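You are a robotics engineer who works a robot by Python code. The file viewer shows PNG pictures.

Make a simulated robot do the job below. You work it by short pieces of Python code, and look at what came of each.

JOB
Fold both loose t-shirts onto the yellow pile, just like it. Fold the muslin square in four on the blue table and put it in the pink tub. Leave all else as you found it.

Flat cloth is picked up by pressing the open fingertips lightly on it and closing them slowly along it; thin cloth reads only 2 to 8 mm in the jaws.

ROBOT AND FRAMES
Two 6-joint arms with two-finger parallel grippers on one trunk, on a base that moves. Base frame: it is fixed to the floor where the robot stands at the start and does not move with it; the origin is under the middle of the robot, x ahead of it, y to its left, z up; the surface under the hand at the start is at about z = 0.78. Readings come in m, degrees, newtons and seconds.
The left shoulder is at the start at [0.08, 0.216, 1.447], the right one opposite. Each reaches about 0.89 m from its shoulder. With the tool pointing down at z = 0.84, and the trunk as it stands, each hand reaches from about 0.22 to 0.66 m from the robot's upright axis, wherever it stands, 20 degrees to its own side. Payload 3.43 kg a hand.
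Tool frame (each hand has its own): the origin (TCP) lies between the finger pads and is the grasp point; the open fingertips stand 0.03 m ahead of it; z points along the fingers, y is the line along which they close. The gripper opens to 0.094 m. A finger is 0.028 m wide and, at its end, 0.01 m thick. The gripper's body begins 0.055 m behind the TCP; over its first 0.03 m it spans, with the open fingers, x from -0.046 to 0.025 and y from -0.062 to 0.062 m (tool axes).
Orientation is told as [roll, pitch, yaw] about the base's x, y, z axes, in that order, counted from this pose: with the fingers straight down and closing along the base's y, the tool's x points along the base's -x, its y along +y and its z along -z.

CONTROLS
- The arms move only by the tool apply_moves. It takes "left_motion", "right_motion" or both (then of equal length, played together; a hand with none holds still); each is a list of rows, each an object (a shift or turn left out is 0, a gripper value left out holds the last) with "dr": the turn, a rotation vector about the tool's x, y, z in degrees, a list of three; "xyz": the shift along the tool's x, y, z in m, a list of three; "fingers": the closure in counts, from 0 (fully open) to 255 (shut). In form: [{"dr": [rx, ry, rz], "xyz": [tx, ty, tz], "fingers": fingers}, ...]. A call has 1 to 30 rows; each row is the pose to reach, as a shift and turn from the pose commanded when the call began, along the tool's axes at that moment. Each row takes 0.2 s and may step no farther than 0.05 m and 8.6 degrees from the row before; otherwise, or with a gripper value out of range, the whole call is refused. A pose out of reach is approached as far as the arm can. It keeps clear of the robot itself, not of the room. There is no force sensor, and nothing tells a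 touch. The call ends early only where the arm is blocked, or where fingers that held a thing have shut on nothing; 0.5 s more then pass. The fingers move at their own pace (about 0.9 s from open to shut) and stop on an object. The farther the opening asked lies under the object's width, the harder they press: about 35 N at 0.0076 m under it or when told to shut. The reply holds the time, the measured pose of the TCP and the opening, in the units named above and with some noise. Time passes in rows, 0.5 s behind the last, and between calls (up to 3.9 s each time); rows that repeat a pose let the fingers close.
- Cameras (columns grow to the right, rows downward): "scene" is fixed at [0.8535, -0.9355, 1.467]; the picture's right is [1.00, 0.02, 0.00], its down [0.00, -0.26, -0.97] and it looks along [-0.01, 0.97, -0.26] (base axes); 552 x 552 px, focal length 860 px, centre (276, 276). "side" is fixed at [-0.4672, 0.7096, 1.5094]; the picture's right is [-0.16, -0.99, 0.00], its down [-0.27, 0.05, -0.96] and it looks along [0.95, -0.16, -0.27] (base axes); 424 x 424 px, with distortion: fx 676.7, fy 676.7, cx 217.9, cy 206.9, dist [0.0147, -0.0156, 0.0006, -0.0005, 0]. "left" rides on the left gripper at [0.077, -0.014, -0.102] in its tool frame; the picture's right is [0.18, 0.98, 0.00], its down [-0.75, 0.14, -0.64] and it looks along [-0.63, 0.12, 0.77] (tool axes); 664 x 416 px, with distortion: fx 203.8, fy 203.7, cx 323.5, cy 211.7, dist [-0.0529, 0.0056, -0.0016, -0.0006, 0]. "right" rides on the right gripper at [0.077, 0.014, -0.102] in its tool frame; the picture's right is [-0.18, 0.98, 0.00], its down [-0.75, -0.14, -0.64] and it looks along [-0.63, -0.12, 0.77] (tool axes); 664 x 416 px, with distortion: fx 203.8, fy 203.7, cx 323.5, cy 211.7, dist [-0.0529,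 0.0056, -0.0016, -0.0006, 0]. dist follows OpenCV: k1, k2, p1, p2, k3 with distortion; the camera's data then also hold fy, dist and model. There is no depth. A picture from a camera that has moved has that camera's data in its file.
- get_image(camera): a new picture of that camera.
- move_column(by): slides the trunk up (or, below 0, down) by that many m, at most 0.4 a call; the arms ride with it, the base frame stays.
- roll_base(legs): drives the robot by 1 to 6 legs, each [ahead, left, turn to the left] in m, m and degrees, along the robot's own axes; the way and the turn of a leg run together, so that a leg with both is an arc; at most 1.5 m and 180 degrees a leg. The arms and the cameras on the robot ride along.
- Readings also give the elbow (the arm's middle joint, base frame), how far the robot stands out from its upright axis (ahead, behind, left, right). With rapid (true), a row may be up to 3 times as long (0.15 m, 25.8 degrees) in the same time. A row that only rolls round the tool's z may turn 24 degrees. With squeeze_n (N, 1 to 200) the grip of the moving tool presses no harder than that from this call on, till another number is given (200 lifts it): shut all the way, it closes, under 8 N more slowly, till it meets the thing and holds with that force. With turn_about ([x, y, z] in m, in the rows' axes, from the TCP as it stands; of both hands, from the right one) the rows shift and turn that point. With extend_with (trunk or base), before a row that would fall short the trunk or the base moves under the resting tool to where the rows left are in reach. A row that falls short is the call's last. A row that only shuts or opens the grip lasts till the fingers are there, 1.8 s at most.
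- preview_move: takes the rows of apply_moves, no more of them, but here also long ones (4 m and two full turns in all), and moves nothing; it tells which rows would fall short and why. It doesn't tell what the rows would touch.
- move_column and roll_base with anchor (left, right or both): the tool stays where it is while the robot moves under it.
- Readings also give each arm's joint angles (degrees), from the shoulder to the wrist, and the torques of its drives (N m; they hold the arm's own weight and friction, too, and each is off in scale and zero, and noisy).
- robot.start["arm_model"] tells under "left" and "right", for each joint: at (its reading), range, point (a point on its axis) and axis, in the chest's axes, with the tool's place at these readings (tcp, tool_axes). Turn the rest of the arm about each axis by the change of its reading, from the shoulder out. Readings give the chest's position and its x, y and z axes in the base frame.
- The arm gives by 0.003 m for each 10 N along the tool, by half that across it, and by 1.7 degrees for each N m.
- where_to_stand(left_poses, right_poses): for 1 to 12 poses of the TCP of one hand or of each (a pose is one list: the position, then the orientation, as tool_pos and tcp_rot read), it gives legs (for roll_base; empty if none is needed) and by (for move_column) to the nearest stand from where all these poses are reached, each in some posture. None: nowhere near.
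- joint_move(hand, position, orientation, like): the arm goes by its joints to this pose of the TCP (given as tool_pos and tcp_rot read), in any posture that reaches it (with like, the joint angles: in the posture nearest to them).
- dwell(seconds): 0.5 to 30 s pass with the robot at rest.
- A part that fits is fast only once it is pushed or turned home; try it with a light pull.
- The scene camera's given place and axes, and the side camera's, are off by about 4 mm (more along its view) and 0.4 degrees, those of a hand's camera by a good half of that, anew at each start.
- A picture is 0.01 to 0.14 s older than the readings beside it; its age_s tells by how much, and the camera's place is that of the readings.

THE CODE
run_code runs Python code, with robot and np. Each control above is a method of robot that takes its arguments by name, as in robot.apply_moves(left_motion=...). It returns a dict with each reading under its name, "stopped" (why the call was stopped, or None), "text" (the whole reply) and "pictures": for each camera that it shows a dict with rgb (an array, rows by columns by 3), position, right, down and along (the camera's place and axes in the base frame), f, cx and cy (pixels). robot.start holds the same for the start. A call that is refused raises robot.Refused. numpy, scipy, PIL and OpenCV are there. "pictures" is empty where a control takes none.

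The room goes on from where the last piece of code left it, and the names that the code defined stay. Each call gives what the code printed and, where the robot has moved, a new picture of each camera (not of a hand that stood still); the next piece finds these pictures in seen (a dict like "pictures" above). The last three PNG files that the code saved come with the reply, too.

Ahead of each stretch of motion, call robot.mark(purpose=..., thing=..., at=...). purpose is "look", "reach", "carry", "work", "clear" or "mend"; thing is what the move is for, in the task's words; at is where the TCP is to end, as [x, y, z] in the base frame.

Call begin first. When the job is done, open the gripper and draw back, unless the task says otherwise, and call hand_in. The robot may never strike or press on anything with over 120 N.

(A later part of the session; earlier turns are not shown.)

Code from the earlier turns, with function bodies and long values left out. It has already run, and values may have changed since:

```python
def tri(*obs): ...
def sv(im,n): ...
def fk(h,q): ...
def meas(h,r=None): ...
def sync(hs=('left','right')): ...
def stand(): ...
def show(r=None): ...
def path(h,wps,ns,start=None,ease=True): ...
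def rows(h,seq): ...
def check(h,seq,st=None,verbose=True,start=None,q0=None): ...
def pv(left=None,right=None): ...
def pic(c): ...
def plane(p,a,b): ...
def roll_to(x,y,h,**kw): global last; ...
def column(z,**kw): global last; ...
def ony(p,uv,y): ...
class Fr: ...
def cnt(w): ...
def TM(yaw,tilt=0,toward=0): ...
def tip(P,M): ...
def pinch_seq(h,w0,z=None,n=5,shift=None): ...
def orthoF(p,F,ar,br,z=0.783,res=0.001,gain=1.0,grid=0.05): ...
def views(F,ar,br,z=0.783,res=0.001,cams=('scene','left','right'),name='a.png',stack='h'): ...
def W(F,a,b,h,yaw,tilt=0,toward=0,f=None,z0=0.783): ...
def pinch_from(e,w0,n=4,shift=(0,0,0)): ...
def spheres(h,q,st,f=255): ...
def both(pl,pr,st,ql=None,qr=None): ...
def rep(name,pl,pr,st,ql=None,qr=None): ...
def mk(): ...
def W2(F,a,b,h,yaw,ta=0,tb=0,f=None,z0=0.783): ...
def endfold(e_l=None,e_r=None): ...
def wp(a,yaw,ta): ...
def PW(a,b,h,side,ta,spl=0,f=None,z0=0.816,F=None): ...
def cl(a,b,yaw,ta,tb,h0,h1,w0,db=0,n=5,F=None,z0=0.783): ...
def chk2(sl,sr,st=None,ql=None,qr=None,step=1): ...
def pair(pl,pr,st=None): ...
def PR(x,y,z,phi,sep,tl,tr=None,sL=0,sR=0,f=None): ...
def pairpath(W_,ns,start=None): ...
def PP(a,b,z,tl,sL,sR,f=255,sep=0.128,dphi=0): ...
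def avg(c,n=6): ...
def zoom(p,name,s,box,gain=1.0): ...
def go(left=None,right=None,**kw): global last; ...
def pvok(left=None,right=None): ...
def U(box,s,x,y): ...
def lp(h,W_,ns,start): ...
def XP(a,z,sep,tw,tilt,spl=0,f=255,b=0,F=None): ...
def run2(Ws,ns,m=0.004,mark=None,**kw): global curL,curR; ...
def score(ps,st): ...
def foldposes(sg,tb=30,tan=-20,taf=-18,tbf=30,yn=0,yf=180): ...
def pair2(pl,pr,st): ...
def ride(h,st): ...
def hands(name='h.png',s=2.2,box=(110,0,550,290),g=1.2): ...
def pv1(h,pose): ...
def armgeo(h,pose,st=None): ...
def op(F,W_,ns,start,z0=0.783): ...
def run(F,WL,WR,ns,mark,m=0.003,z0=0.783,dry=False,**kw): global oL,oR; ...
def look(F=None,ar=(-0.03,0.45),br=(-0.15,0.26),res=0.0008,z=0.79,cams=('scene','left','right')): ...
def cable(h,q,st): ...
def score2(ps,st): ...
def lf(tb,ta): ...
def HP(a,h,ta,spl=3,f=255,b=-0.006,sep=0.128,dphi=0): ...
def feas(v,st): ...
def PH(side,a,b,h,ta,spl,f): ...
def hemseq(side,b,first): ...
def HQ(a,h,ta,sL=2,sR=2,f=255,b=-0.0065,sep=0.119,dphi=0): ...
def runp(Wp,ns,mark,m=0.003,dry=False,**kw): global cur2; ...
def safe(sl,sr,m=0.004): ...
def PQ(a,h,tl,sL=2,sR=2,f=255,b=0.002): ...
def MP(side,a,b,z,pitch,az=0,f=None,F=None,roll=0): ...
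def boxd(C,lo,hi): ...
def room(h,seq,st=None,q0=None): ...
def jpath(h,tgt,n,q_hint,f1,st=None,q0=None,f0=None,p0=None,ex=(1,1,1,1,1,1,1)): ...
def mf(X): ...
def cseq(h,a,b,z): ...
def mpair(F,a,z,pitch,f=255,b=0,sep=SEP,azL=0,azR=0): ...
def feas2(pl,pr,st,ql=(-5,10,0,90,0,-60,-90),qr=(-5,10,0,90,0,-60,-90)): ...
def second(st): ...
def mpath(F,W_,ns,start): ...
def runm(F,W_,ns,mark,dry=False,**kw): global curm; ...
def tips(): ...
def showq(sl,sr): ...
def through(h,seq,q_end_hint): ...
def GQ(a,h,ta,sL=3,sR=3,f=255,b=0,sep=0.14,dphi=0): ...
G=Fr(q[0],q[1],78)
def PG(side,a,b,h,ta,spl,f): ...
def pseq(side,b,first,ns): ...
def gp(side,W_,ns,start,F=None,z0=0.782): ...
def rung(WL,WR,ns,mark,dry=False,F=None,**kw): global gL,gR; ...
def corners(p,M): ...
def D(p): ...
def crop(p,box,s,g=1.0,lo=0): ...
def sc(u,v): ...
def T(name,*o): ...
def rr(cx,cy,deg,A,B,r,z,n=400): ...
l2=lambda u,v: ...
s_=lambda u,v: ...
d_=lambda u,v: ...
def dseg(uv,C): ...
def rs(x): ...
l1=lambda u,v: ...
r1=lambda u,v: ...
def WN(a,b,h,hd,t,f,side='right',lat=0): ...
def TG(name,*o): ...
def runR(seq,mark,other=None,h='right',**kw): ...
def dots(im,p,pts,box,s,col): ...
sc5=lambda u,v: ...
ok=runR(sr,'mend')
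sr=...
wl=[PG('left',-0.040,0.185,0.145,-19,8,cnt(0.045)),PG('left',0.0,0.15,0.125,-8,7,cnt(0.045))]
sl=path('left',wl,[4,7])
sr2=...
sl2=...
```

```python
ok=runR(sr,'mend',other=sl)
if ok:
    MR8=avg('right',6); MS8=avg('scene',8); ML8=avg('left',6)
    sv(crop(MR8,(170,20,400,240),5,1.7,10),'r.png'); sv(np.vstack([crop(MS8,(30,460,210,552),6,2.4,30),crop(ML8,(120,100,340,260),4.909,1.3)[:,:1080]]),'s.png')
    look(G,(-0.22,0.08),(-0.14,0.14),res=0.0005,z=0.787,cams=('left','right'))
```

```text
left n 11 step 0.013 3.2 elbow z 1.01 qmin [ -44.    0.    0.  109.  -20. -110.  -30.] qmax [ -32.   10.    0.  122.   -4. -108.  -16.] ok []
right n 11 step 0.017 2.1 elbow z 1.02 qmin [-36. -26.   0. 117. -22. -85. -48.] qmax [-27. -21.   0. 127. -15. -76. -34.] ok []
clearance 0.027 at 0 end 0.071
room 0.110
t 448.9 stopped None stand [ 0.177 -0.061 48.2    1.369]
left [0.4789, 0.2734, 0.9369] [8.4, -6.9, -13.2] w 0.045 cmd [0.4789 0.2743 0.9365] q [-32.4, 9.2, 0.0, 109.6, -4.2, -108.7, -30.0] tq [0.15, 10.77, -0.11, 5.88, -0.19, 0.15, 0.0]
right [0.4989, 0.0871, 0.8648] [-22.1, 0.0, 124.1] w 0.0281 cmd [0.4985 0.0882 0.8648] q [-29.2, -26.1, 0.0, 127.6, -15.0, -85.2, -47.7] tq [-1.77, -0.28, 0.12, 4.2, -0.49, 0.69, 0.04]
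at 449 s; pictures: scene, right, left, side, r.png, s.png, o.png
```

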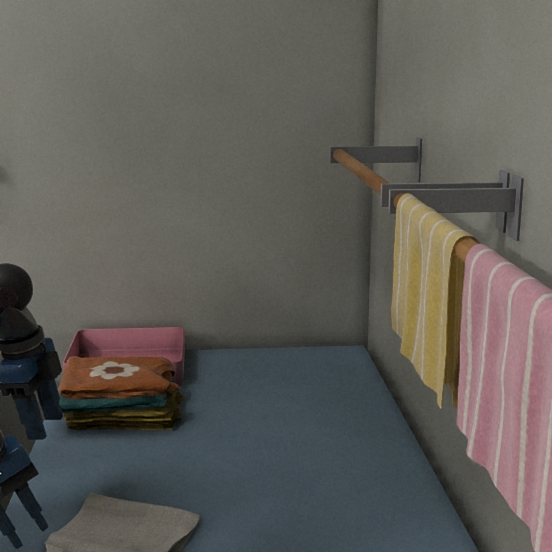

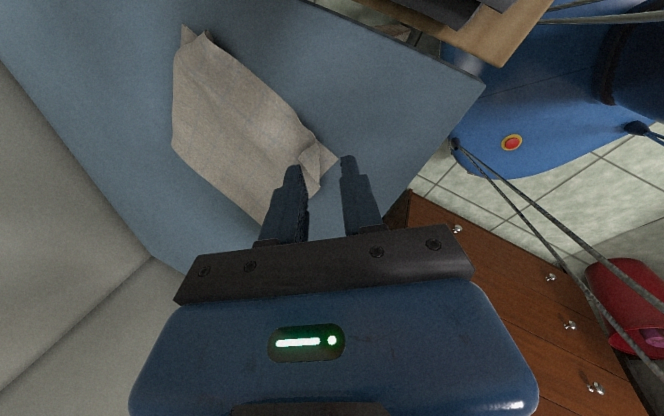

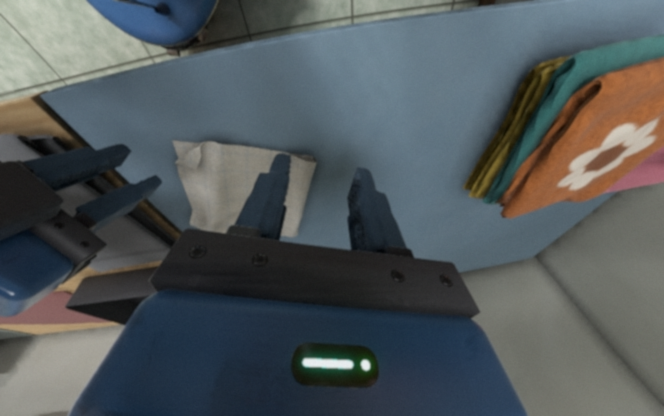

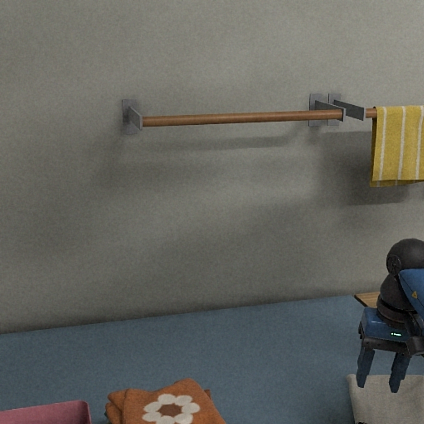

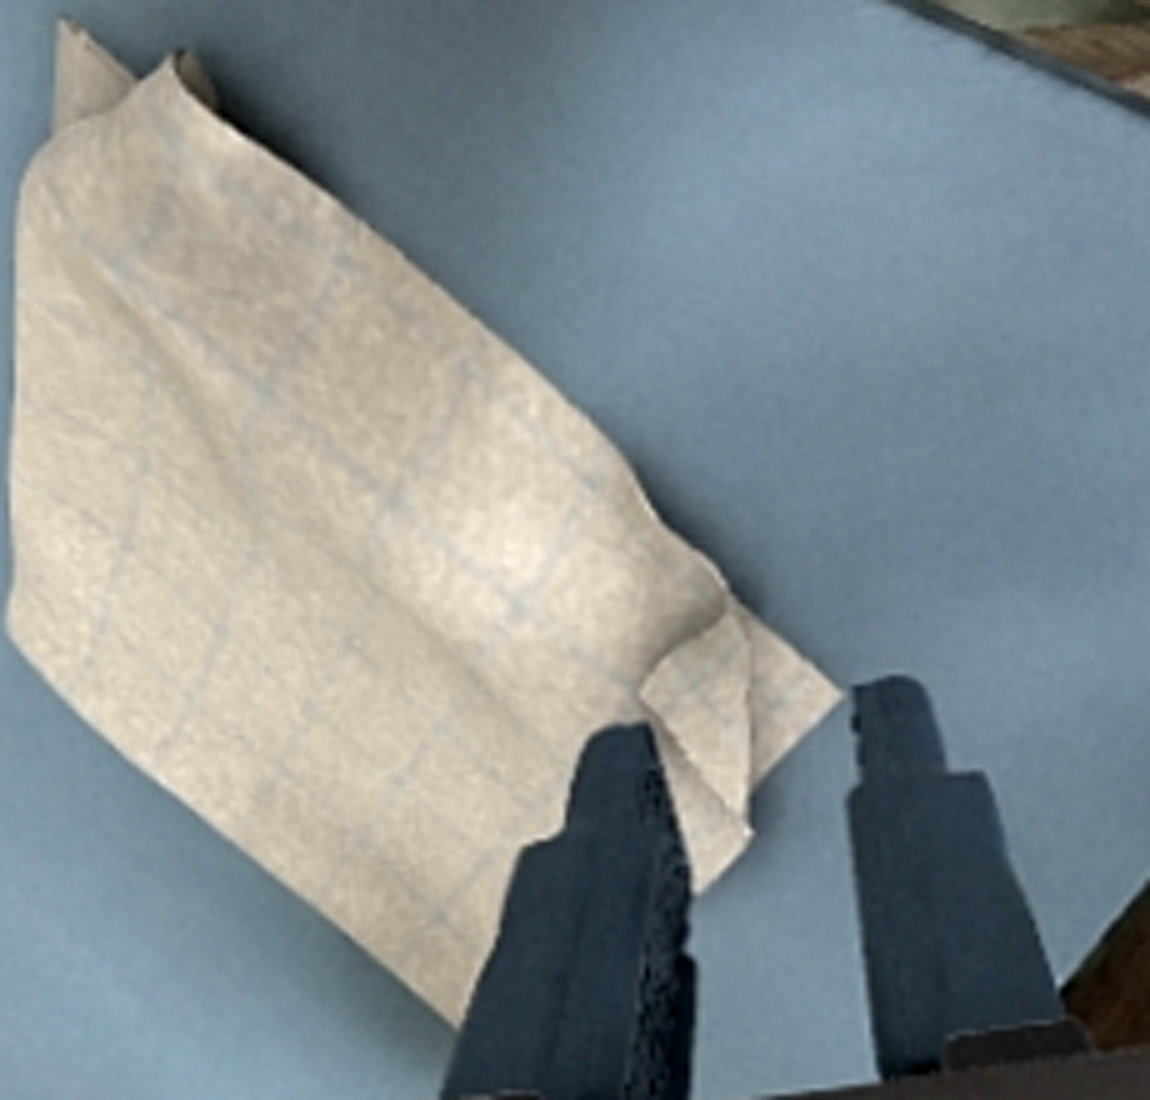

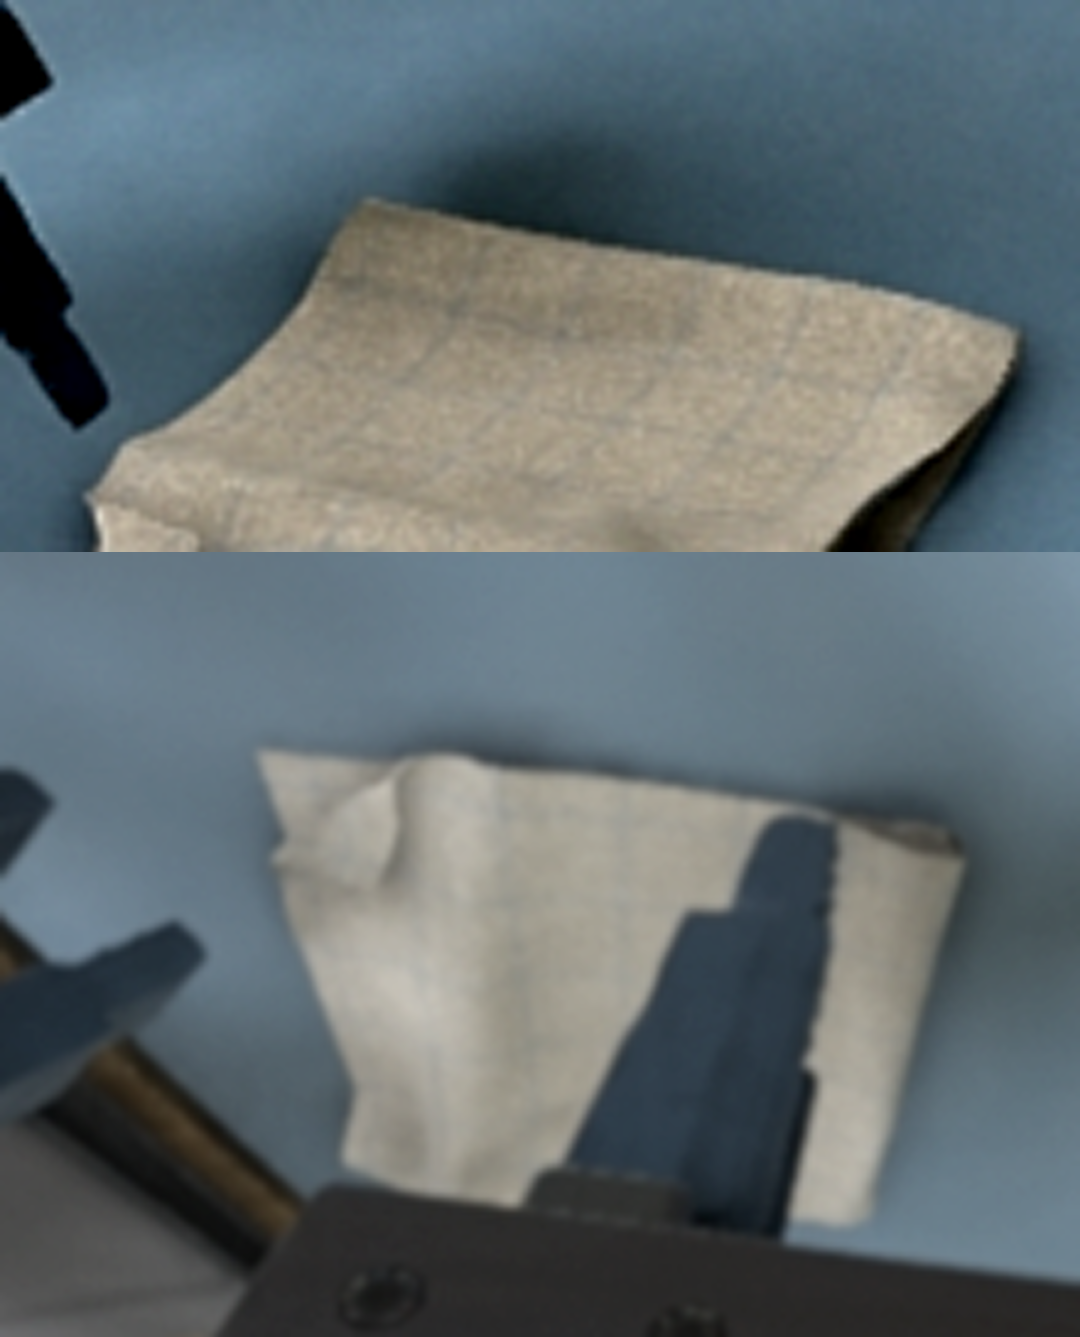

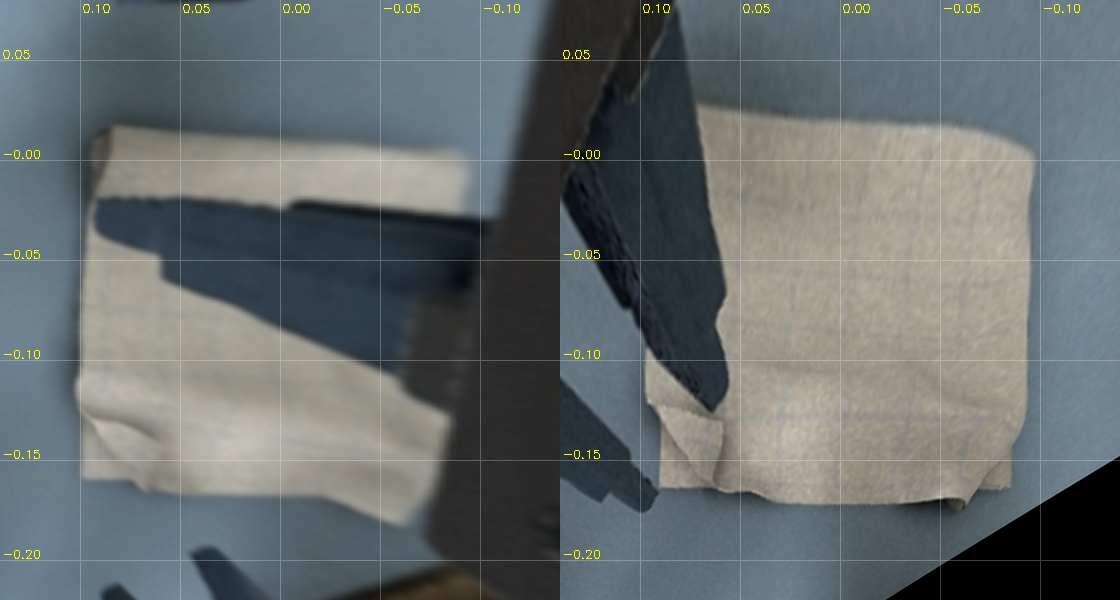

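```python
o=G(0.008,-0.001,0); G2=Fr(o[0],o[1],75)
def P2(side,a,b,h,ta,spl,f): return PW(a,b,h,side,ta,spl,f,0.782,G2)
c0=cnt(0.034)
gL=[-0.009,0.062,0.05,5,3,c0]; gR=[-0.009,-0.060,0.05,5,3,c0]
sr=path('right',[WN(-0.115,0.0,0.082,56,-10,cnt(0.032)),P2('right',*gR)],[5,6])
sl=path('left',[P2('left',-0.005,0.115,0.10,-2,5,cnt(0.04)),P2('left',*gL)],[5,6])
ok=runR(sr,'reach',other=sl)
if ok:
    ML9=avg('left',6); MR9=avg('right',6)
    look(G2,(-0.2,0.06),(-0.14,0.14),res=0.0005,z=0.788,cams=('left','right')); hands('h.png',2.0,(110,20,620,280),1.2)
```

```text
left n 11 step 0.014 1.4 elbow z 1.02 qmin [ -32.   11.    0.   71.   -3. -108.  -32.] qmax [-31.  27.   0. 106.   6. -97. -30.] ok []
right n 11 step 0.026 5.0 elbow z 1.01 qmin [ -21.  -23.    0.   74.  -10. -108. -113.] qmax [ -2.  24.   0. 128.   2. -88. -61.] ok []
clearance 0.037 at 10 end 0.037
room 0.115
t 452.3 stopped None stand [ 0.177 -0.061 48.2    1.369]
left [0.5696, 0.2645, 0.861] [-4.9, -3.0, -14.5] w 0.0352 cmd [0.5697 0.2643 0.8618] q [-32.2, 25.9, 0.0, 71.8, 5.8, -97.5, -29.7] tq [0.44, 16.75, -0.03, 5.93, 0.19, -0.15, 0.0]
right [0.6908, 0.2317, 0.8617] [4.9, -2.9, 164.8] w 0.034 cmd [0.6906 0.2319 0.8618] q [-3.2, 23.8, 0.0, 75.2, 0.7, -104.6, -113.5] tq [-0.63, 10.1, 0.06, 3.82, -0.02, 0.26, 0.02]
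at 452 s; pictures: scene, right, left, side, o.png, h.png
```

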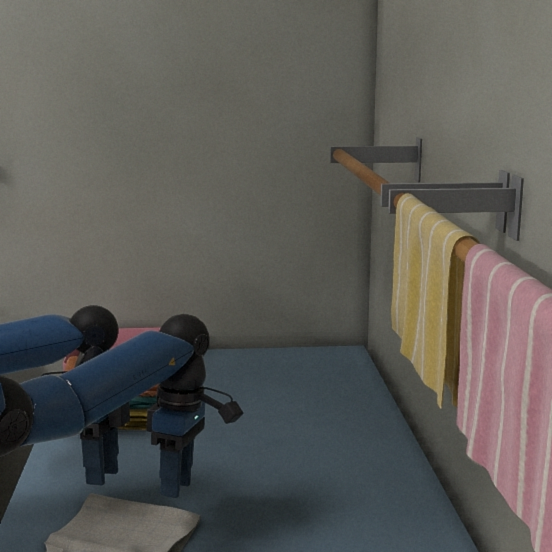

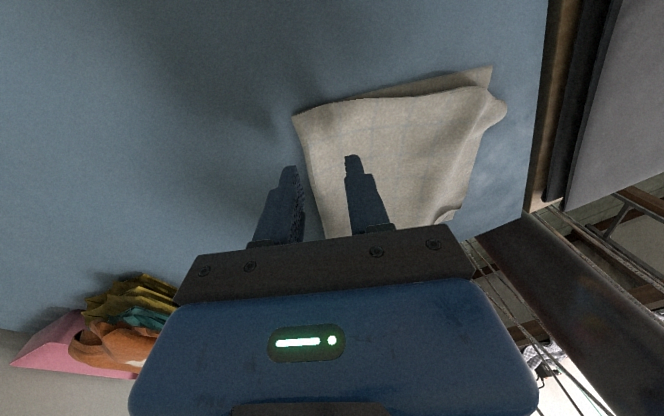

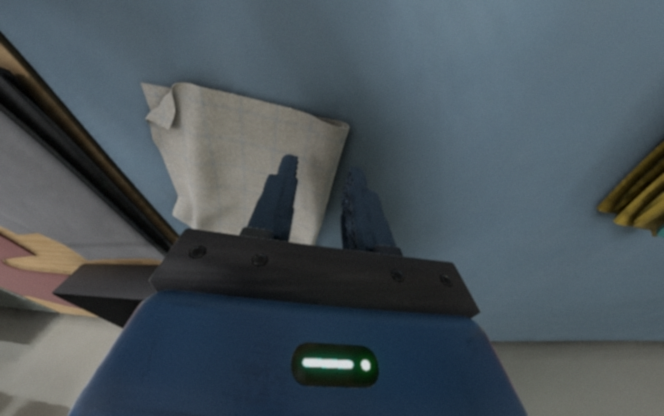

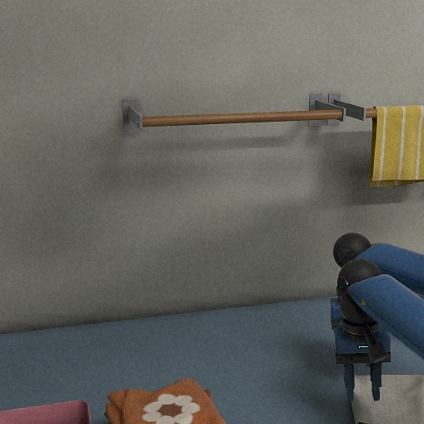

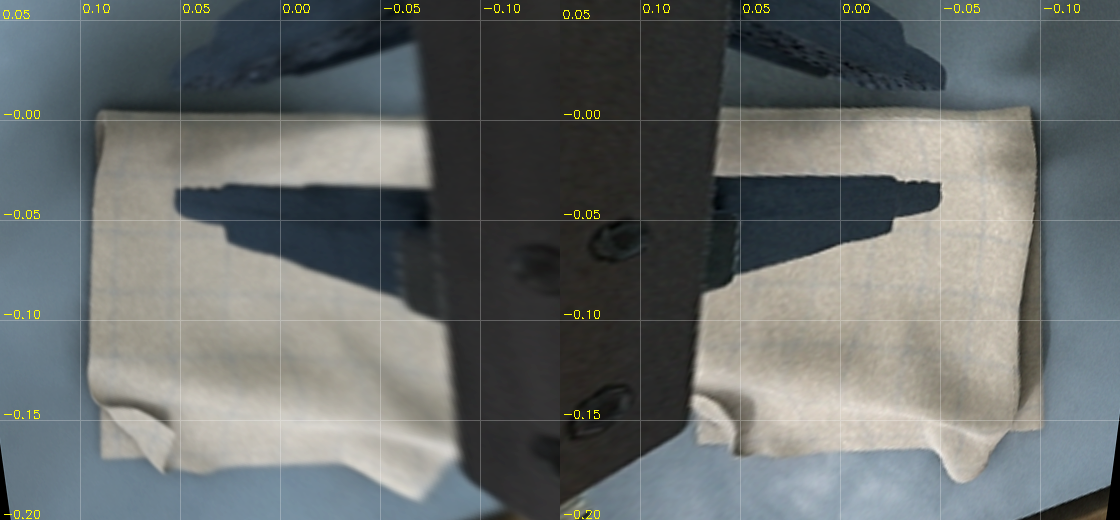

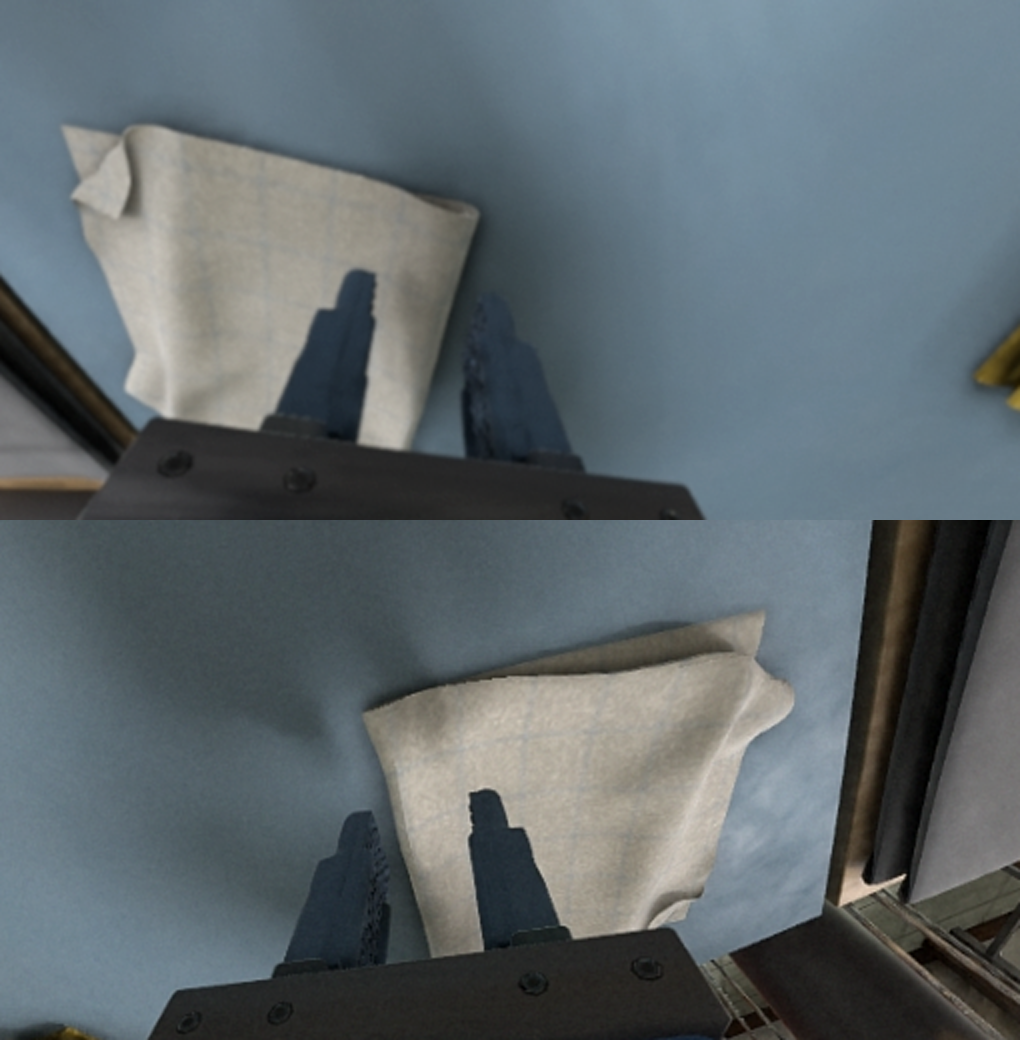

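```python
w0=0.034; seqs={}
for side,b in(('left',0.060),('right',-0.063)):
    s=path(side,[P2(side,-0.004,b,0.012,6,2,c0),P2(side,-0.004,b,0.0012,6,1.5,c0)],[2,2])
    for x,ta,k in((0.028,7.5,0.25),(0.022,9.5,0.5),(0.016,12,0.75)): s.append(P2(side,-0.004-0.006*k,b,0.0012-0.0007*k,ta,1.5,cnt(x)))
    s+=[P2(side,-0.010,b,0.0005,14,1.5,255)]*2
    s+=path(side,[P2(side,-0.016,b,0.04,8,2,255)],[4],start=s[-1]); seqs[side]=s
ok=runR(seqs['right'],'reach',other=seqs['left'])
gL=[-0.016,0.060,0.04,8,2,255]; gR=[-0.016,-0.063,0.04,8,2,255]
if ok: hands('h.png',2.4,(110,0,550,260),1.3); zoom(avg('scene',6),'s.png',5,(20,430,230,552),1.8)
```

```text
left n 13 step 0.024 2.5 elbow z 1.07 qmin [-32.  28.   0.  49.   6. -97. -35.] qmax [-29.  33.   0.  66.  12. -88. -30.] ok []
right n 13 step 0.024 2.5 elbow z 1.06 qmin [  -5.   25.    0.   52.   -4. -104. -114.] qmax [  -3.   32.    0.   71.    0.  -95. -112.] ok []
clearance 0.033 at 2 end 0.034
room 0.139
t 456.1 stopped None stand [ 0.177 -0.061 48.2    1.37 ]
left [0.5711, 0.258, 0.852] [-7.9, -2.0, -14.7] w 0.0101 cmd [0.5707 0.2584 0.8517] q [-32.1, 27.4, 0.0, 67.5, 7.8, -97.2, -29.9] tq [0.21, 16.48, -0.12, 6.03, 0.22, -0.26, 0.03]
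right [0.6919, 0.2257, 0.8511] [8.0, -2.0, 164.9] w 0.0019 cmd [0.6915 0.226  0.8517] q [-3.5, 24.6, 0.0, 71.8, -1.4, -104.6, -113.7] tq [-0.83, 9.92, 0.3, 3.57, -0.05, 0.14, 0.02]
at 456 s; pictures: scene, right, left, side, h.png, s.png
```

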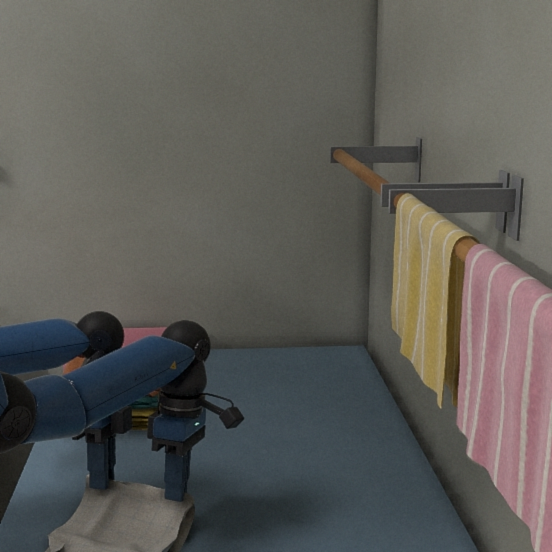

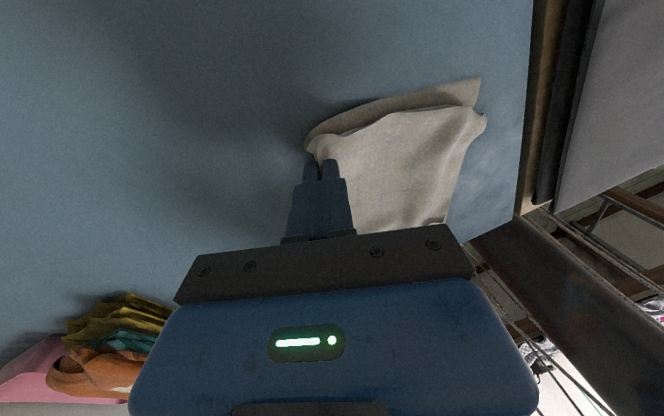

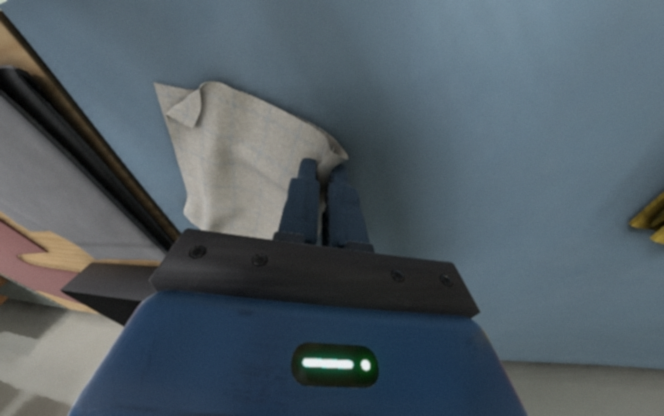

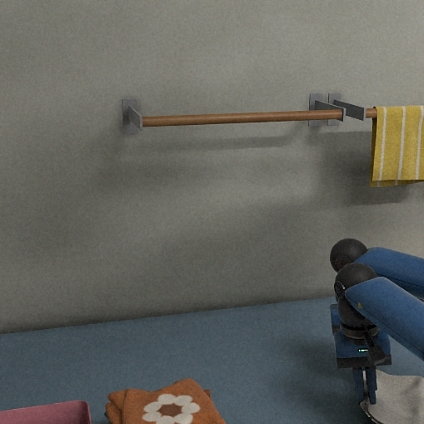

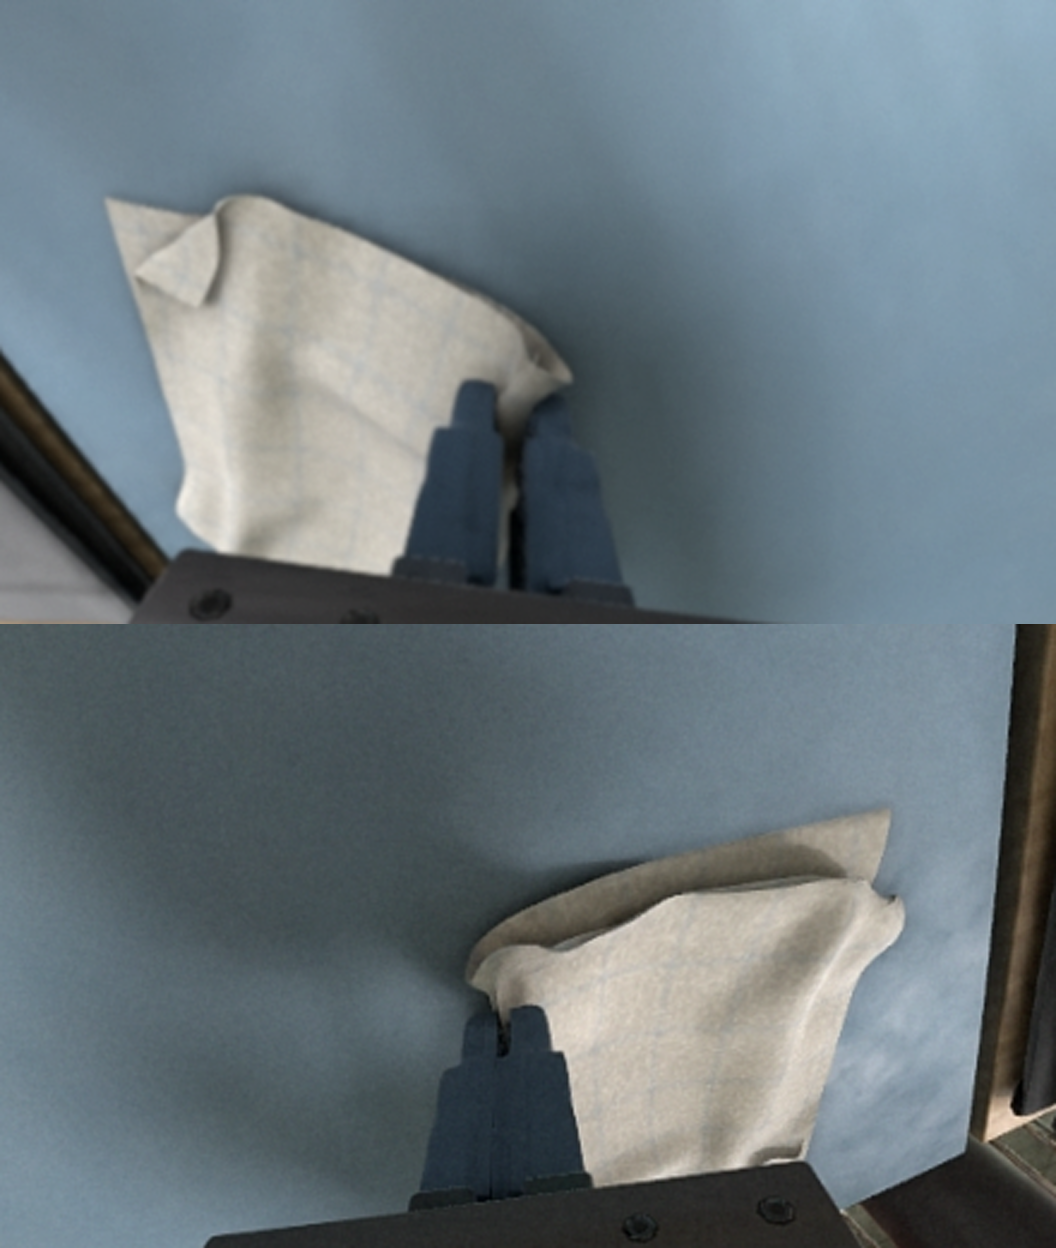

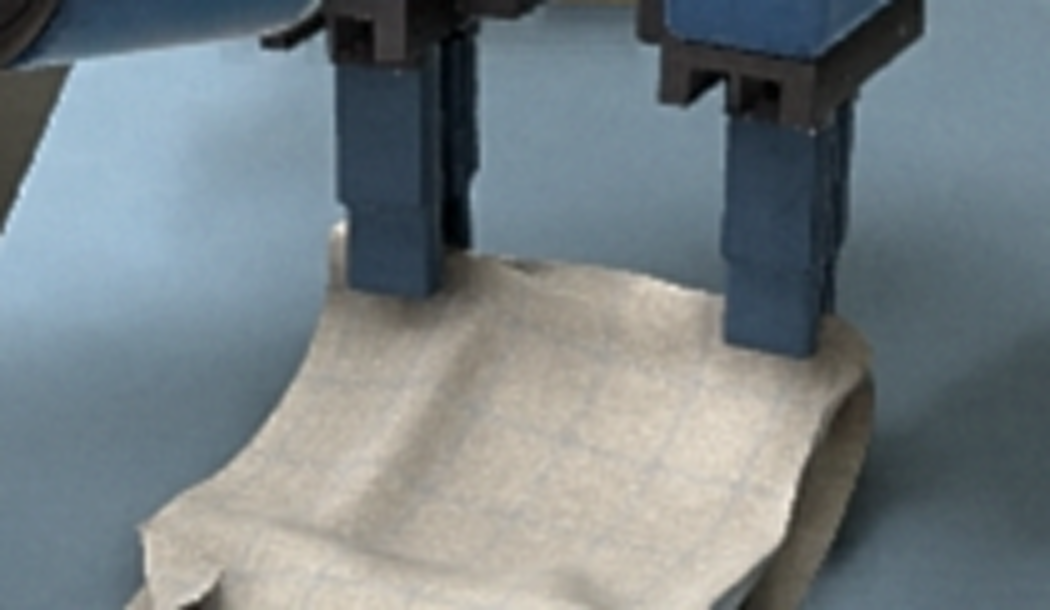

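```python
WL=[[-0.035,0.060,0.125,-8,2,255],[-0.020,0.060,0.205,-26,2,255]]; WR=[[-0.035,-0.064,0.125,-8,2,255],[-0.020,-0.064,0.205,-26,2,255]]
ok=rung(WL,WR,[5,6],('mend','muslin square'),F=G2)
if ok:
    hands('h.png',2.4,(110,0,550,260),1.3); zoom(avg('scene',8),'s.png',6,(40,390,230,552),2.0); zoom(avg('side',8),'d.png',8,(304,290,424,424),1.6)
```

```text
left n 11 step 0.020 3.3 elbow z 1.05 qmin [ -47.   23.    0.   73.  -26. -112.  -29.] qmax [ -34.   26.    0.  100.    5. -100.  -25.] ok []
right n 11 step 0.020 3.3 elbow z 1.02 qmin [  -2.   13.    0.   79.   -0. -111. -116.] qmax [   5.   22.    0.  117.   16. -107. -114.] ok []
clearance 0.035 at 0 end 0.035
room 0.134
t 458.7 stopped None stand [ 0.177 -0.061 48.2    1.369]
left [0.5654, 0.237, 1.0142] [26.0, -1.8, -16.0] w 0.0097 cmd [0.5652 0.2378 1.0139] q [-47.1, 23.6, 0.0, 100.3, -26.3, -111.9, -29.1] tq [0.34, 15.77, -0.08, 5.25, -0.72, 0.1, -0.05]
right [0.6869, 0.2048, 1.0141] [-25.9, -1.7, 166.0] w 0.0019 cmd [0.687  0.2052 1.0139] q [4.9, 12.3, 0.0, 117.6, 15.8, -107.8, -114.7] tq [-0.73, 7.62, -0.33, 3.53, 0.23, 0.75, 0.04]
at 459 s; pictures: scene, right, left, side, h.png, s.png, d.png
```

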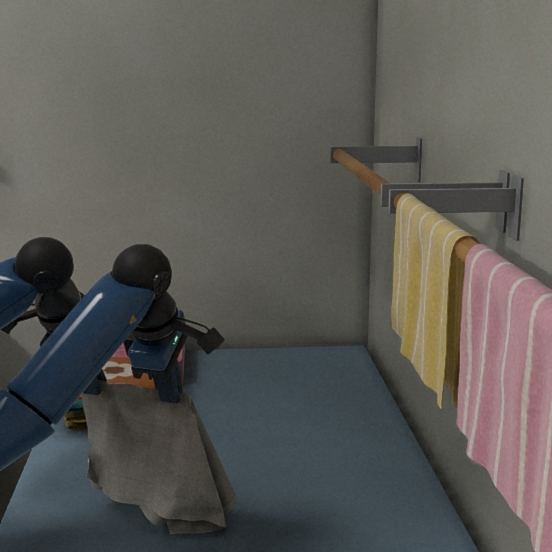

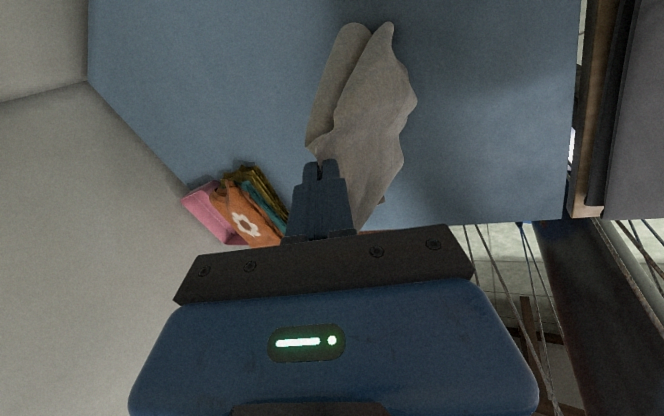

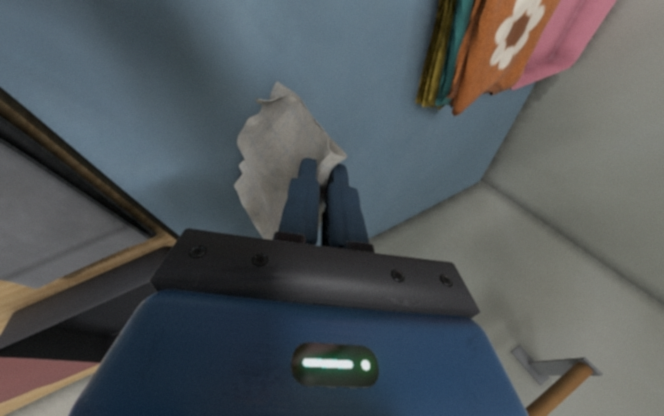

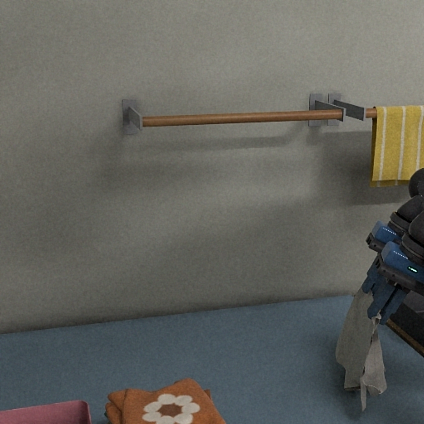

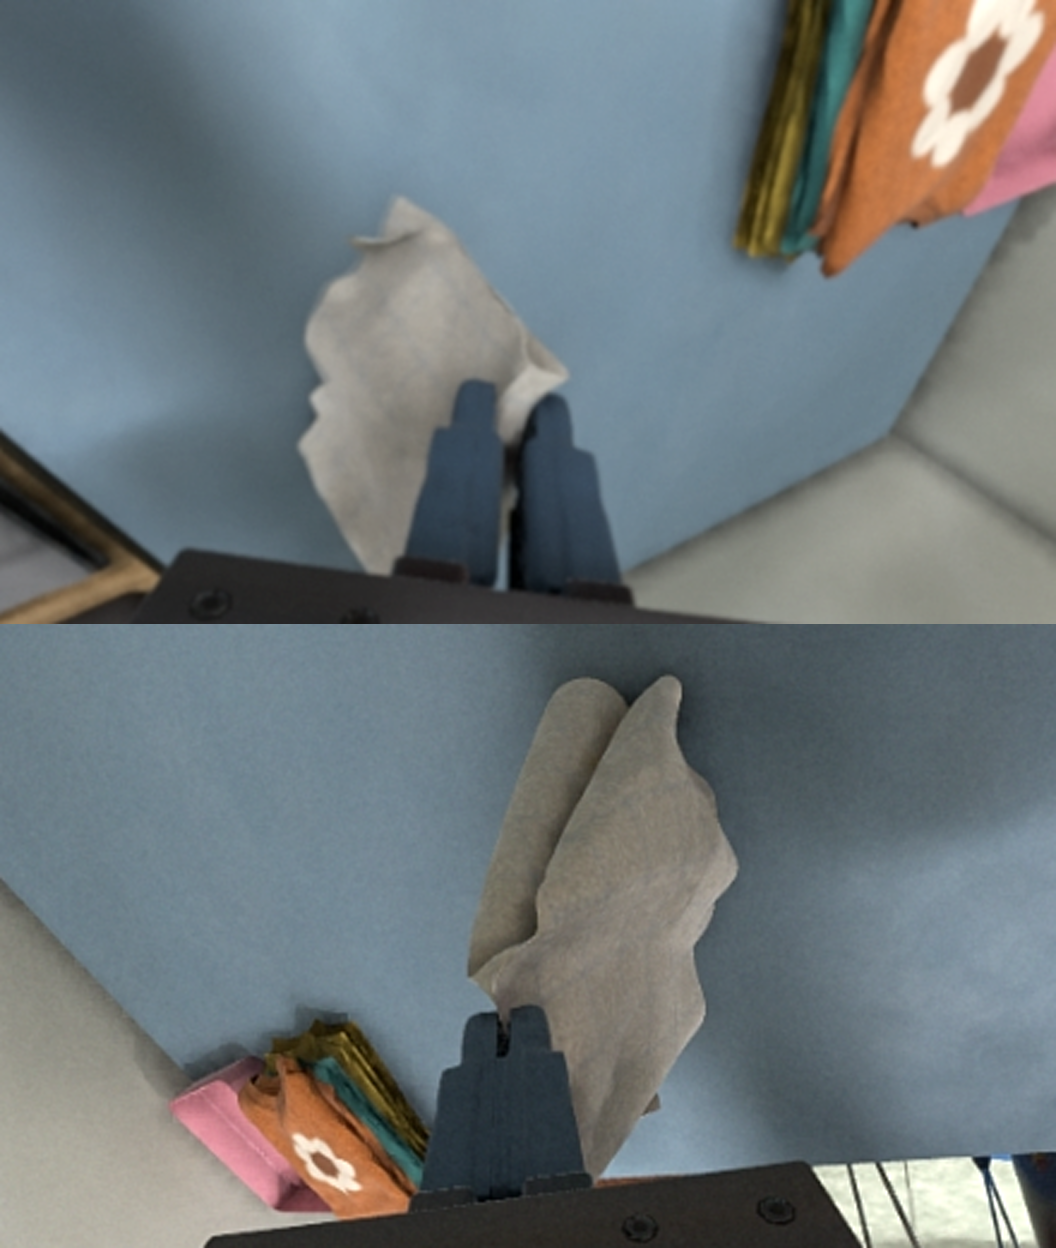

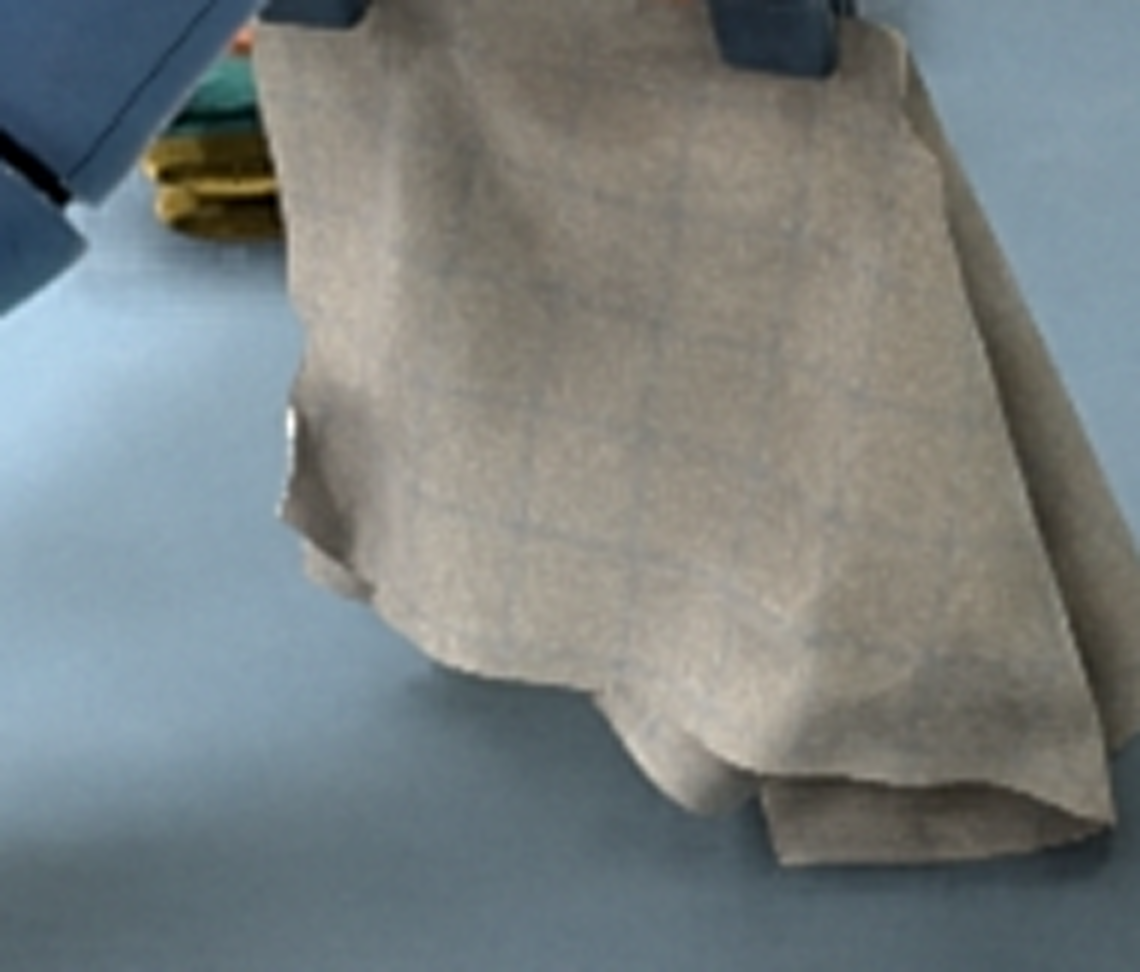

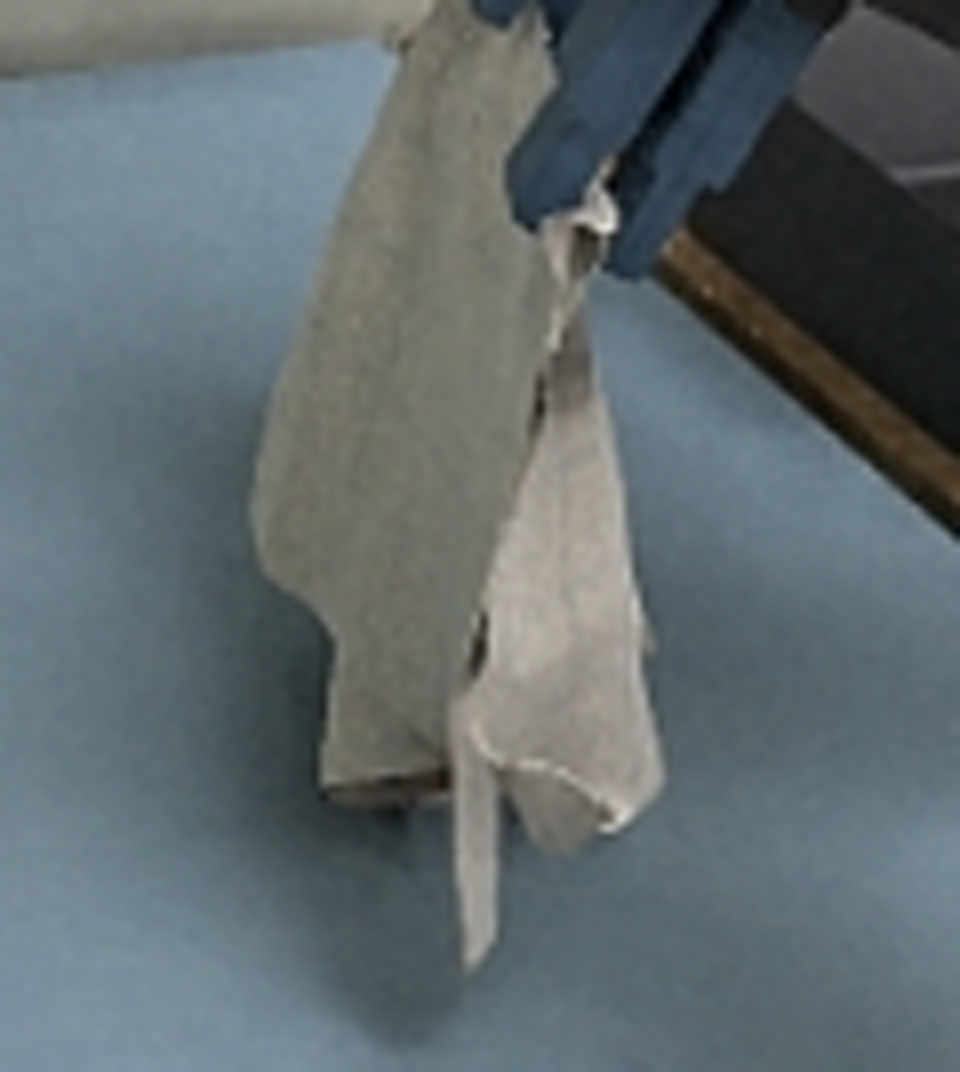

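```python
HS=avg('scene',14); HD=avg('side',14); HL=avg('left',8); HR=avg('right',8)
hs=lambda u,v:(HS,(40+u/6-.42+3,390+v/6-.42-3.9)); hd=lambda u,v:(HD,(304+u/8-.44,290+v/8-.44))
def T2(name,*o):
    X,r=tri(*o); print(name,np.round(G2.inv(X),3),X[2],r); return X
for sn,su in dict(round_=(700,812),corner=(780,865),rcorner=(1112,822),dogear=(280,515),lcorner=(305,575)).items():
    for dn,du in dict(low=(470,972),farL=(325,785),dog=(615,828),mid=(565,853),bulge=(255,520),right=(665,780)).items():
        X,r=tri(hs(*su),hd(*du))
        if r[0]<0.006: print(sn,dn,np.round(G2.inv(X),3),X[2],r)
sv(crop(HS,(70,380,250,545),6,3.0,35),'s.png'); sv(crop(HD,(324,295,404,424),9,2.4,50),'d.png')
sv(np.hstack([crop(HL,(225,70,365,245),5,2.4,70),crop(HR,(290,10,430,185),5,2.8,45)]),'h.png')
```

```text
round_ dog [[-0.048 -0.04 ]] 0.7877 [0.0059, 0.0059]
round_ mid [[-0.036 -0.036]] 0.7815 [0.0047, 0.0047]
round_ right [[-0.061 -0.047]] 0.7971 [0.005, 0.005]
dogear low [[0.002 0.095]] 0.8271 [0.0022, 0.0022]
dogear dog [[-0.032  0.073]] 0.8499 [0.0003, 0.0003]
dogear mid [[-0.022  0.078]] 0.8449 [0.0015, 0.0015]
dogear right [[-0.045  0.066]] 0.8577 [0.0011, 0.0011]
lcorner low [[-0.002  0.084]] 0.8167 [0.0013, 0.0013]
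lcorner dog [[-0.037  0.062]] 0.8401 [0.0038, 0.0038]
lcorner mid [[-0.026  0.067]] 0.8349 [0.005, 0.005]
lcorner right [[-0.049  0.055]] 0.8481 [0.0045, 0.0045]
at 459 s; pictures: s.png, d.png, h.png
```

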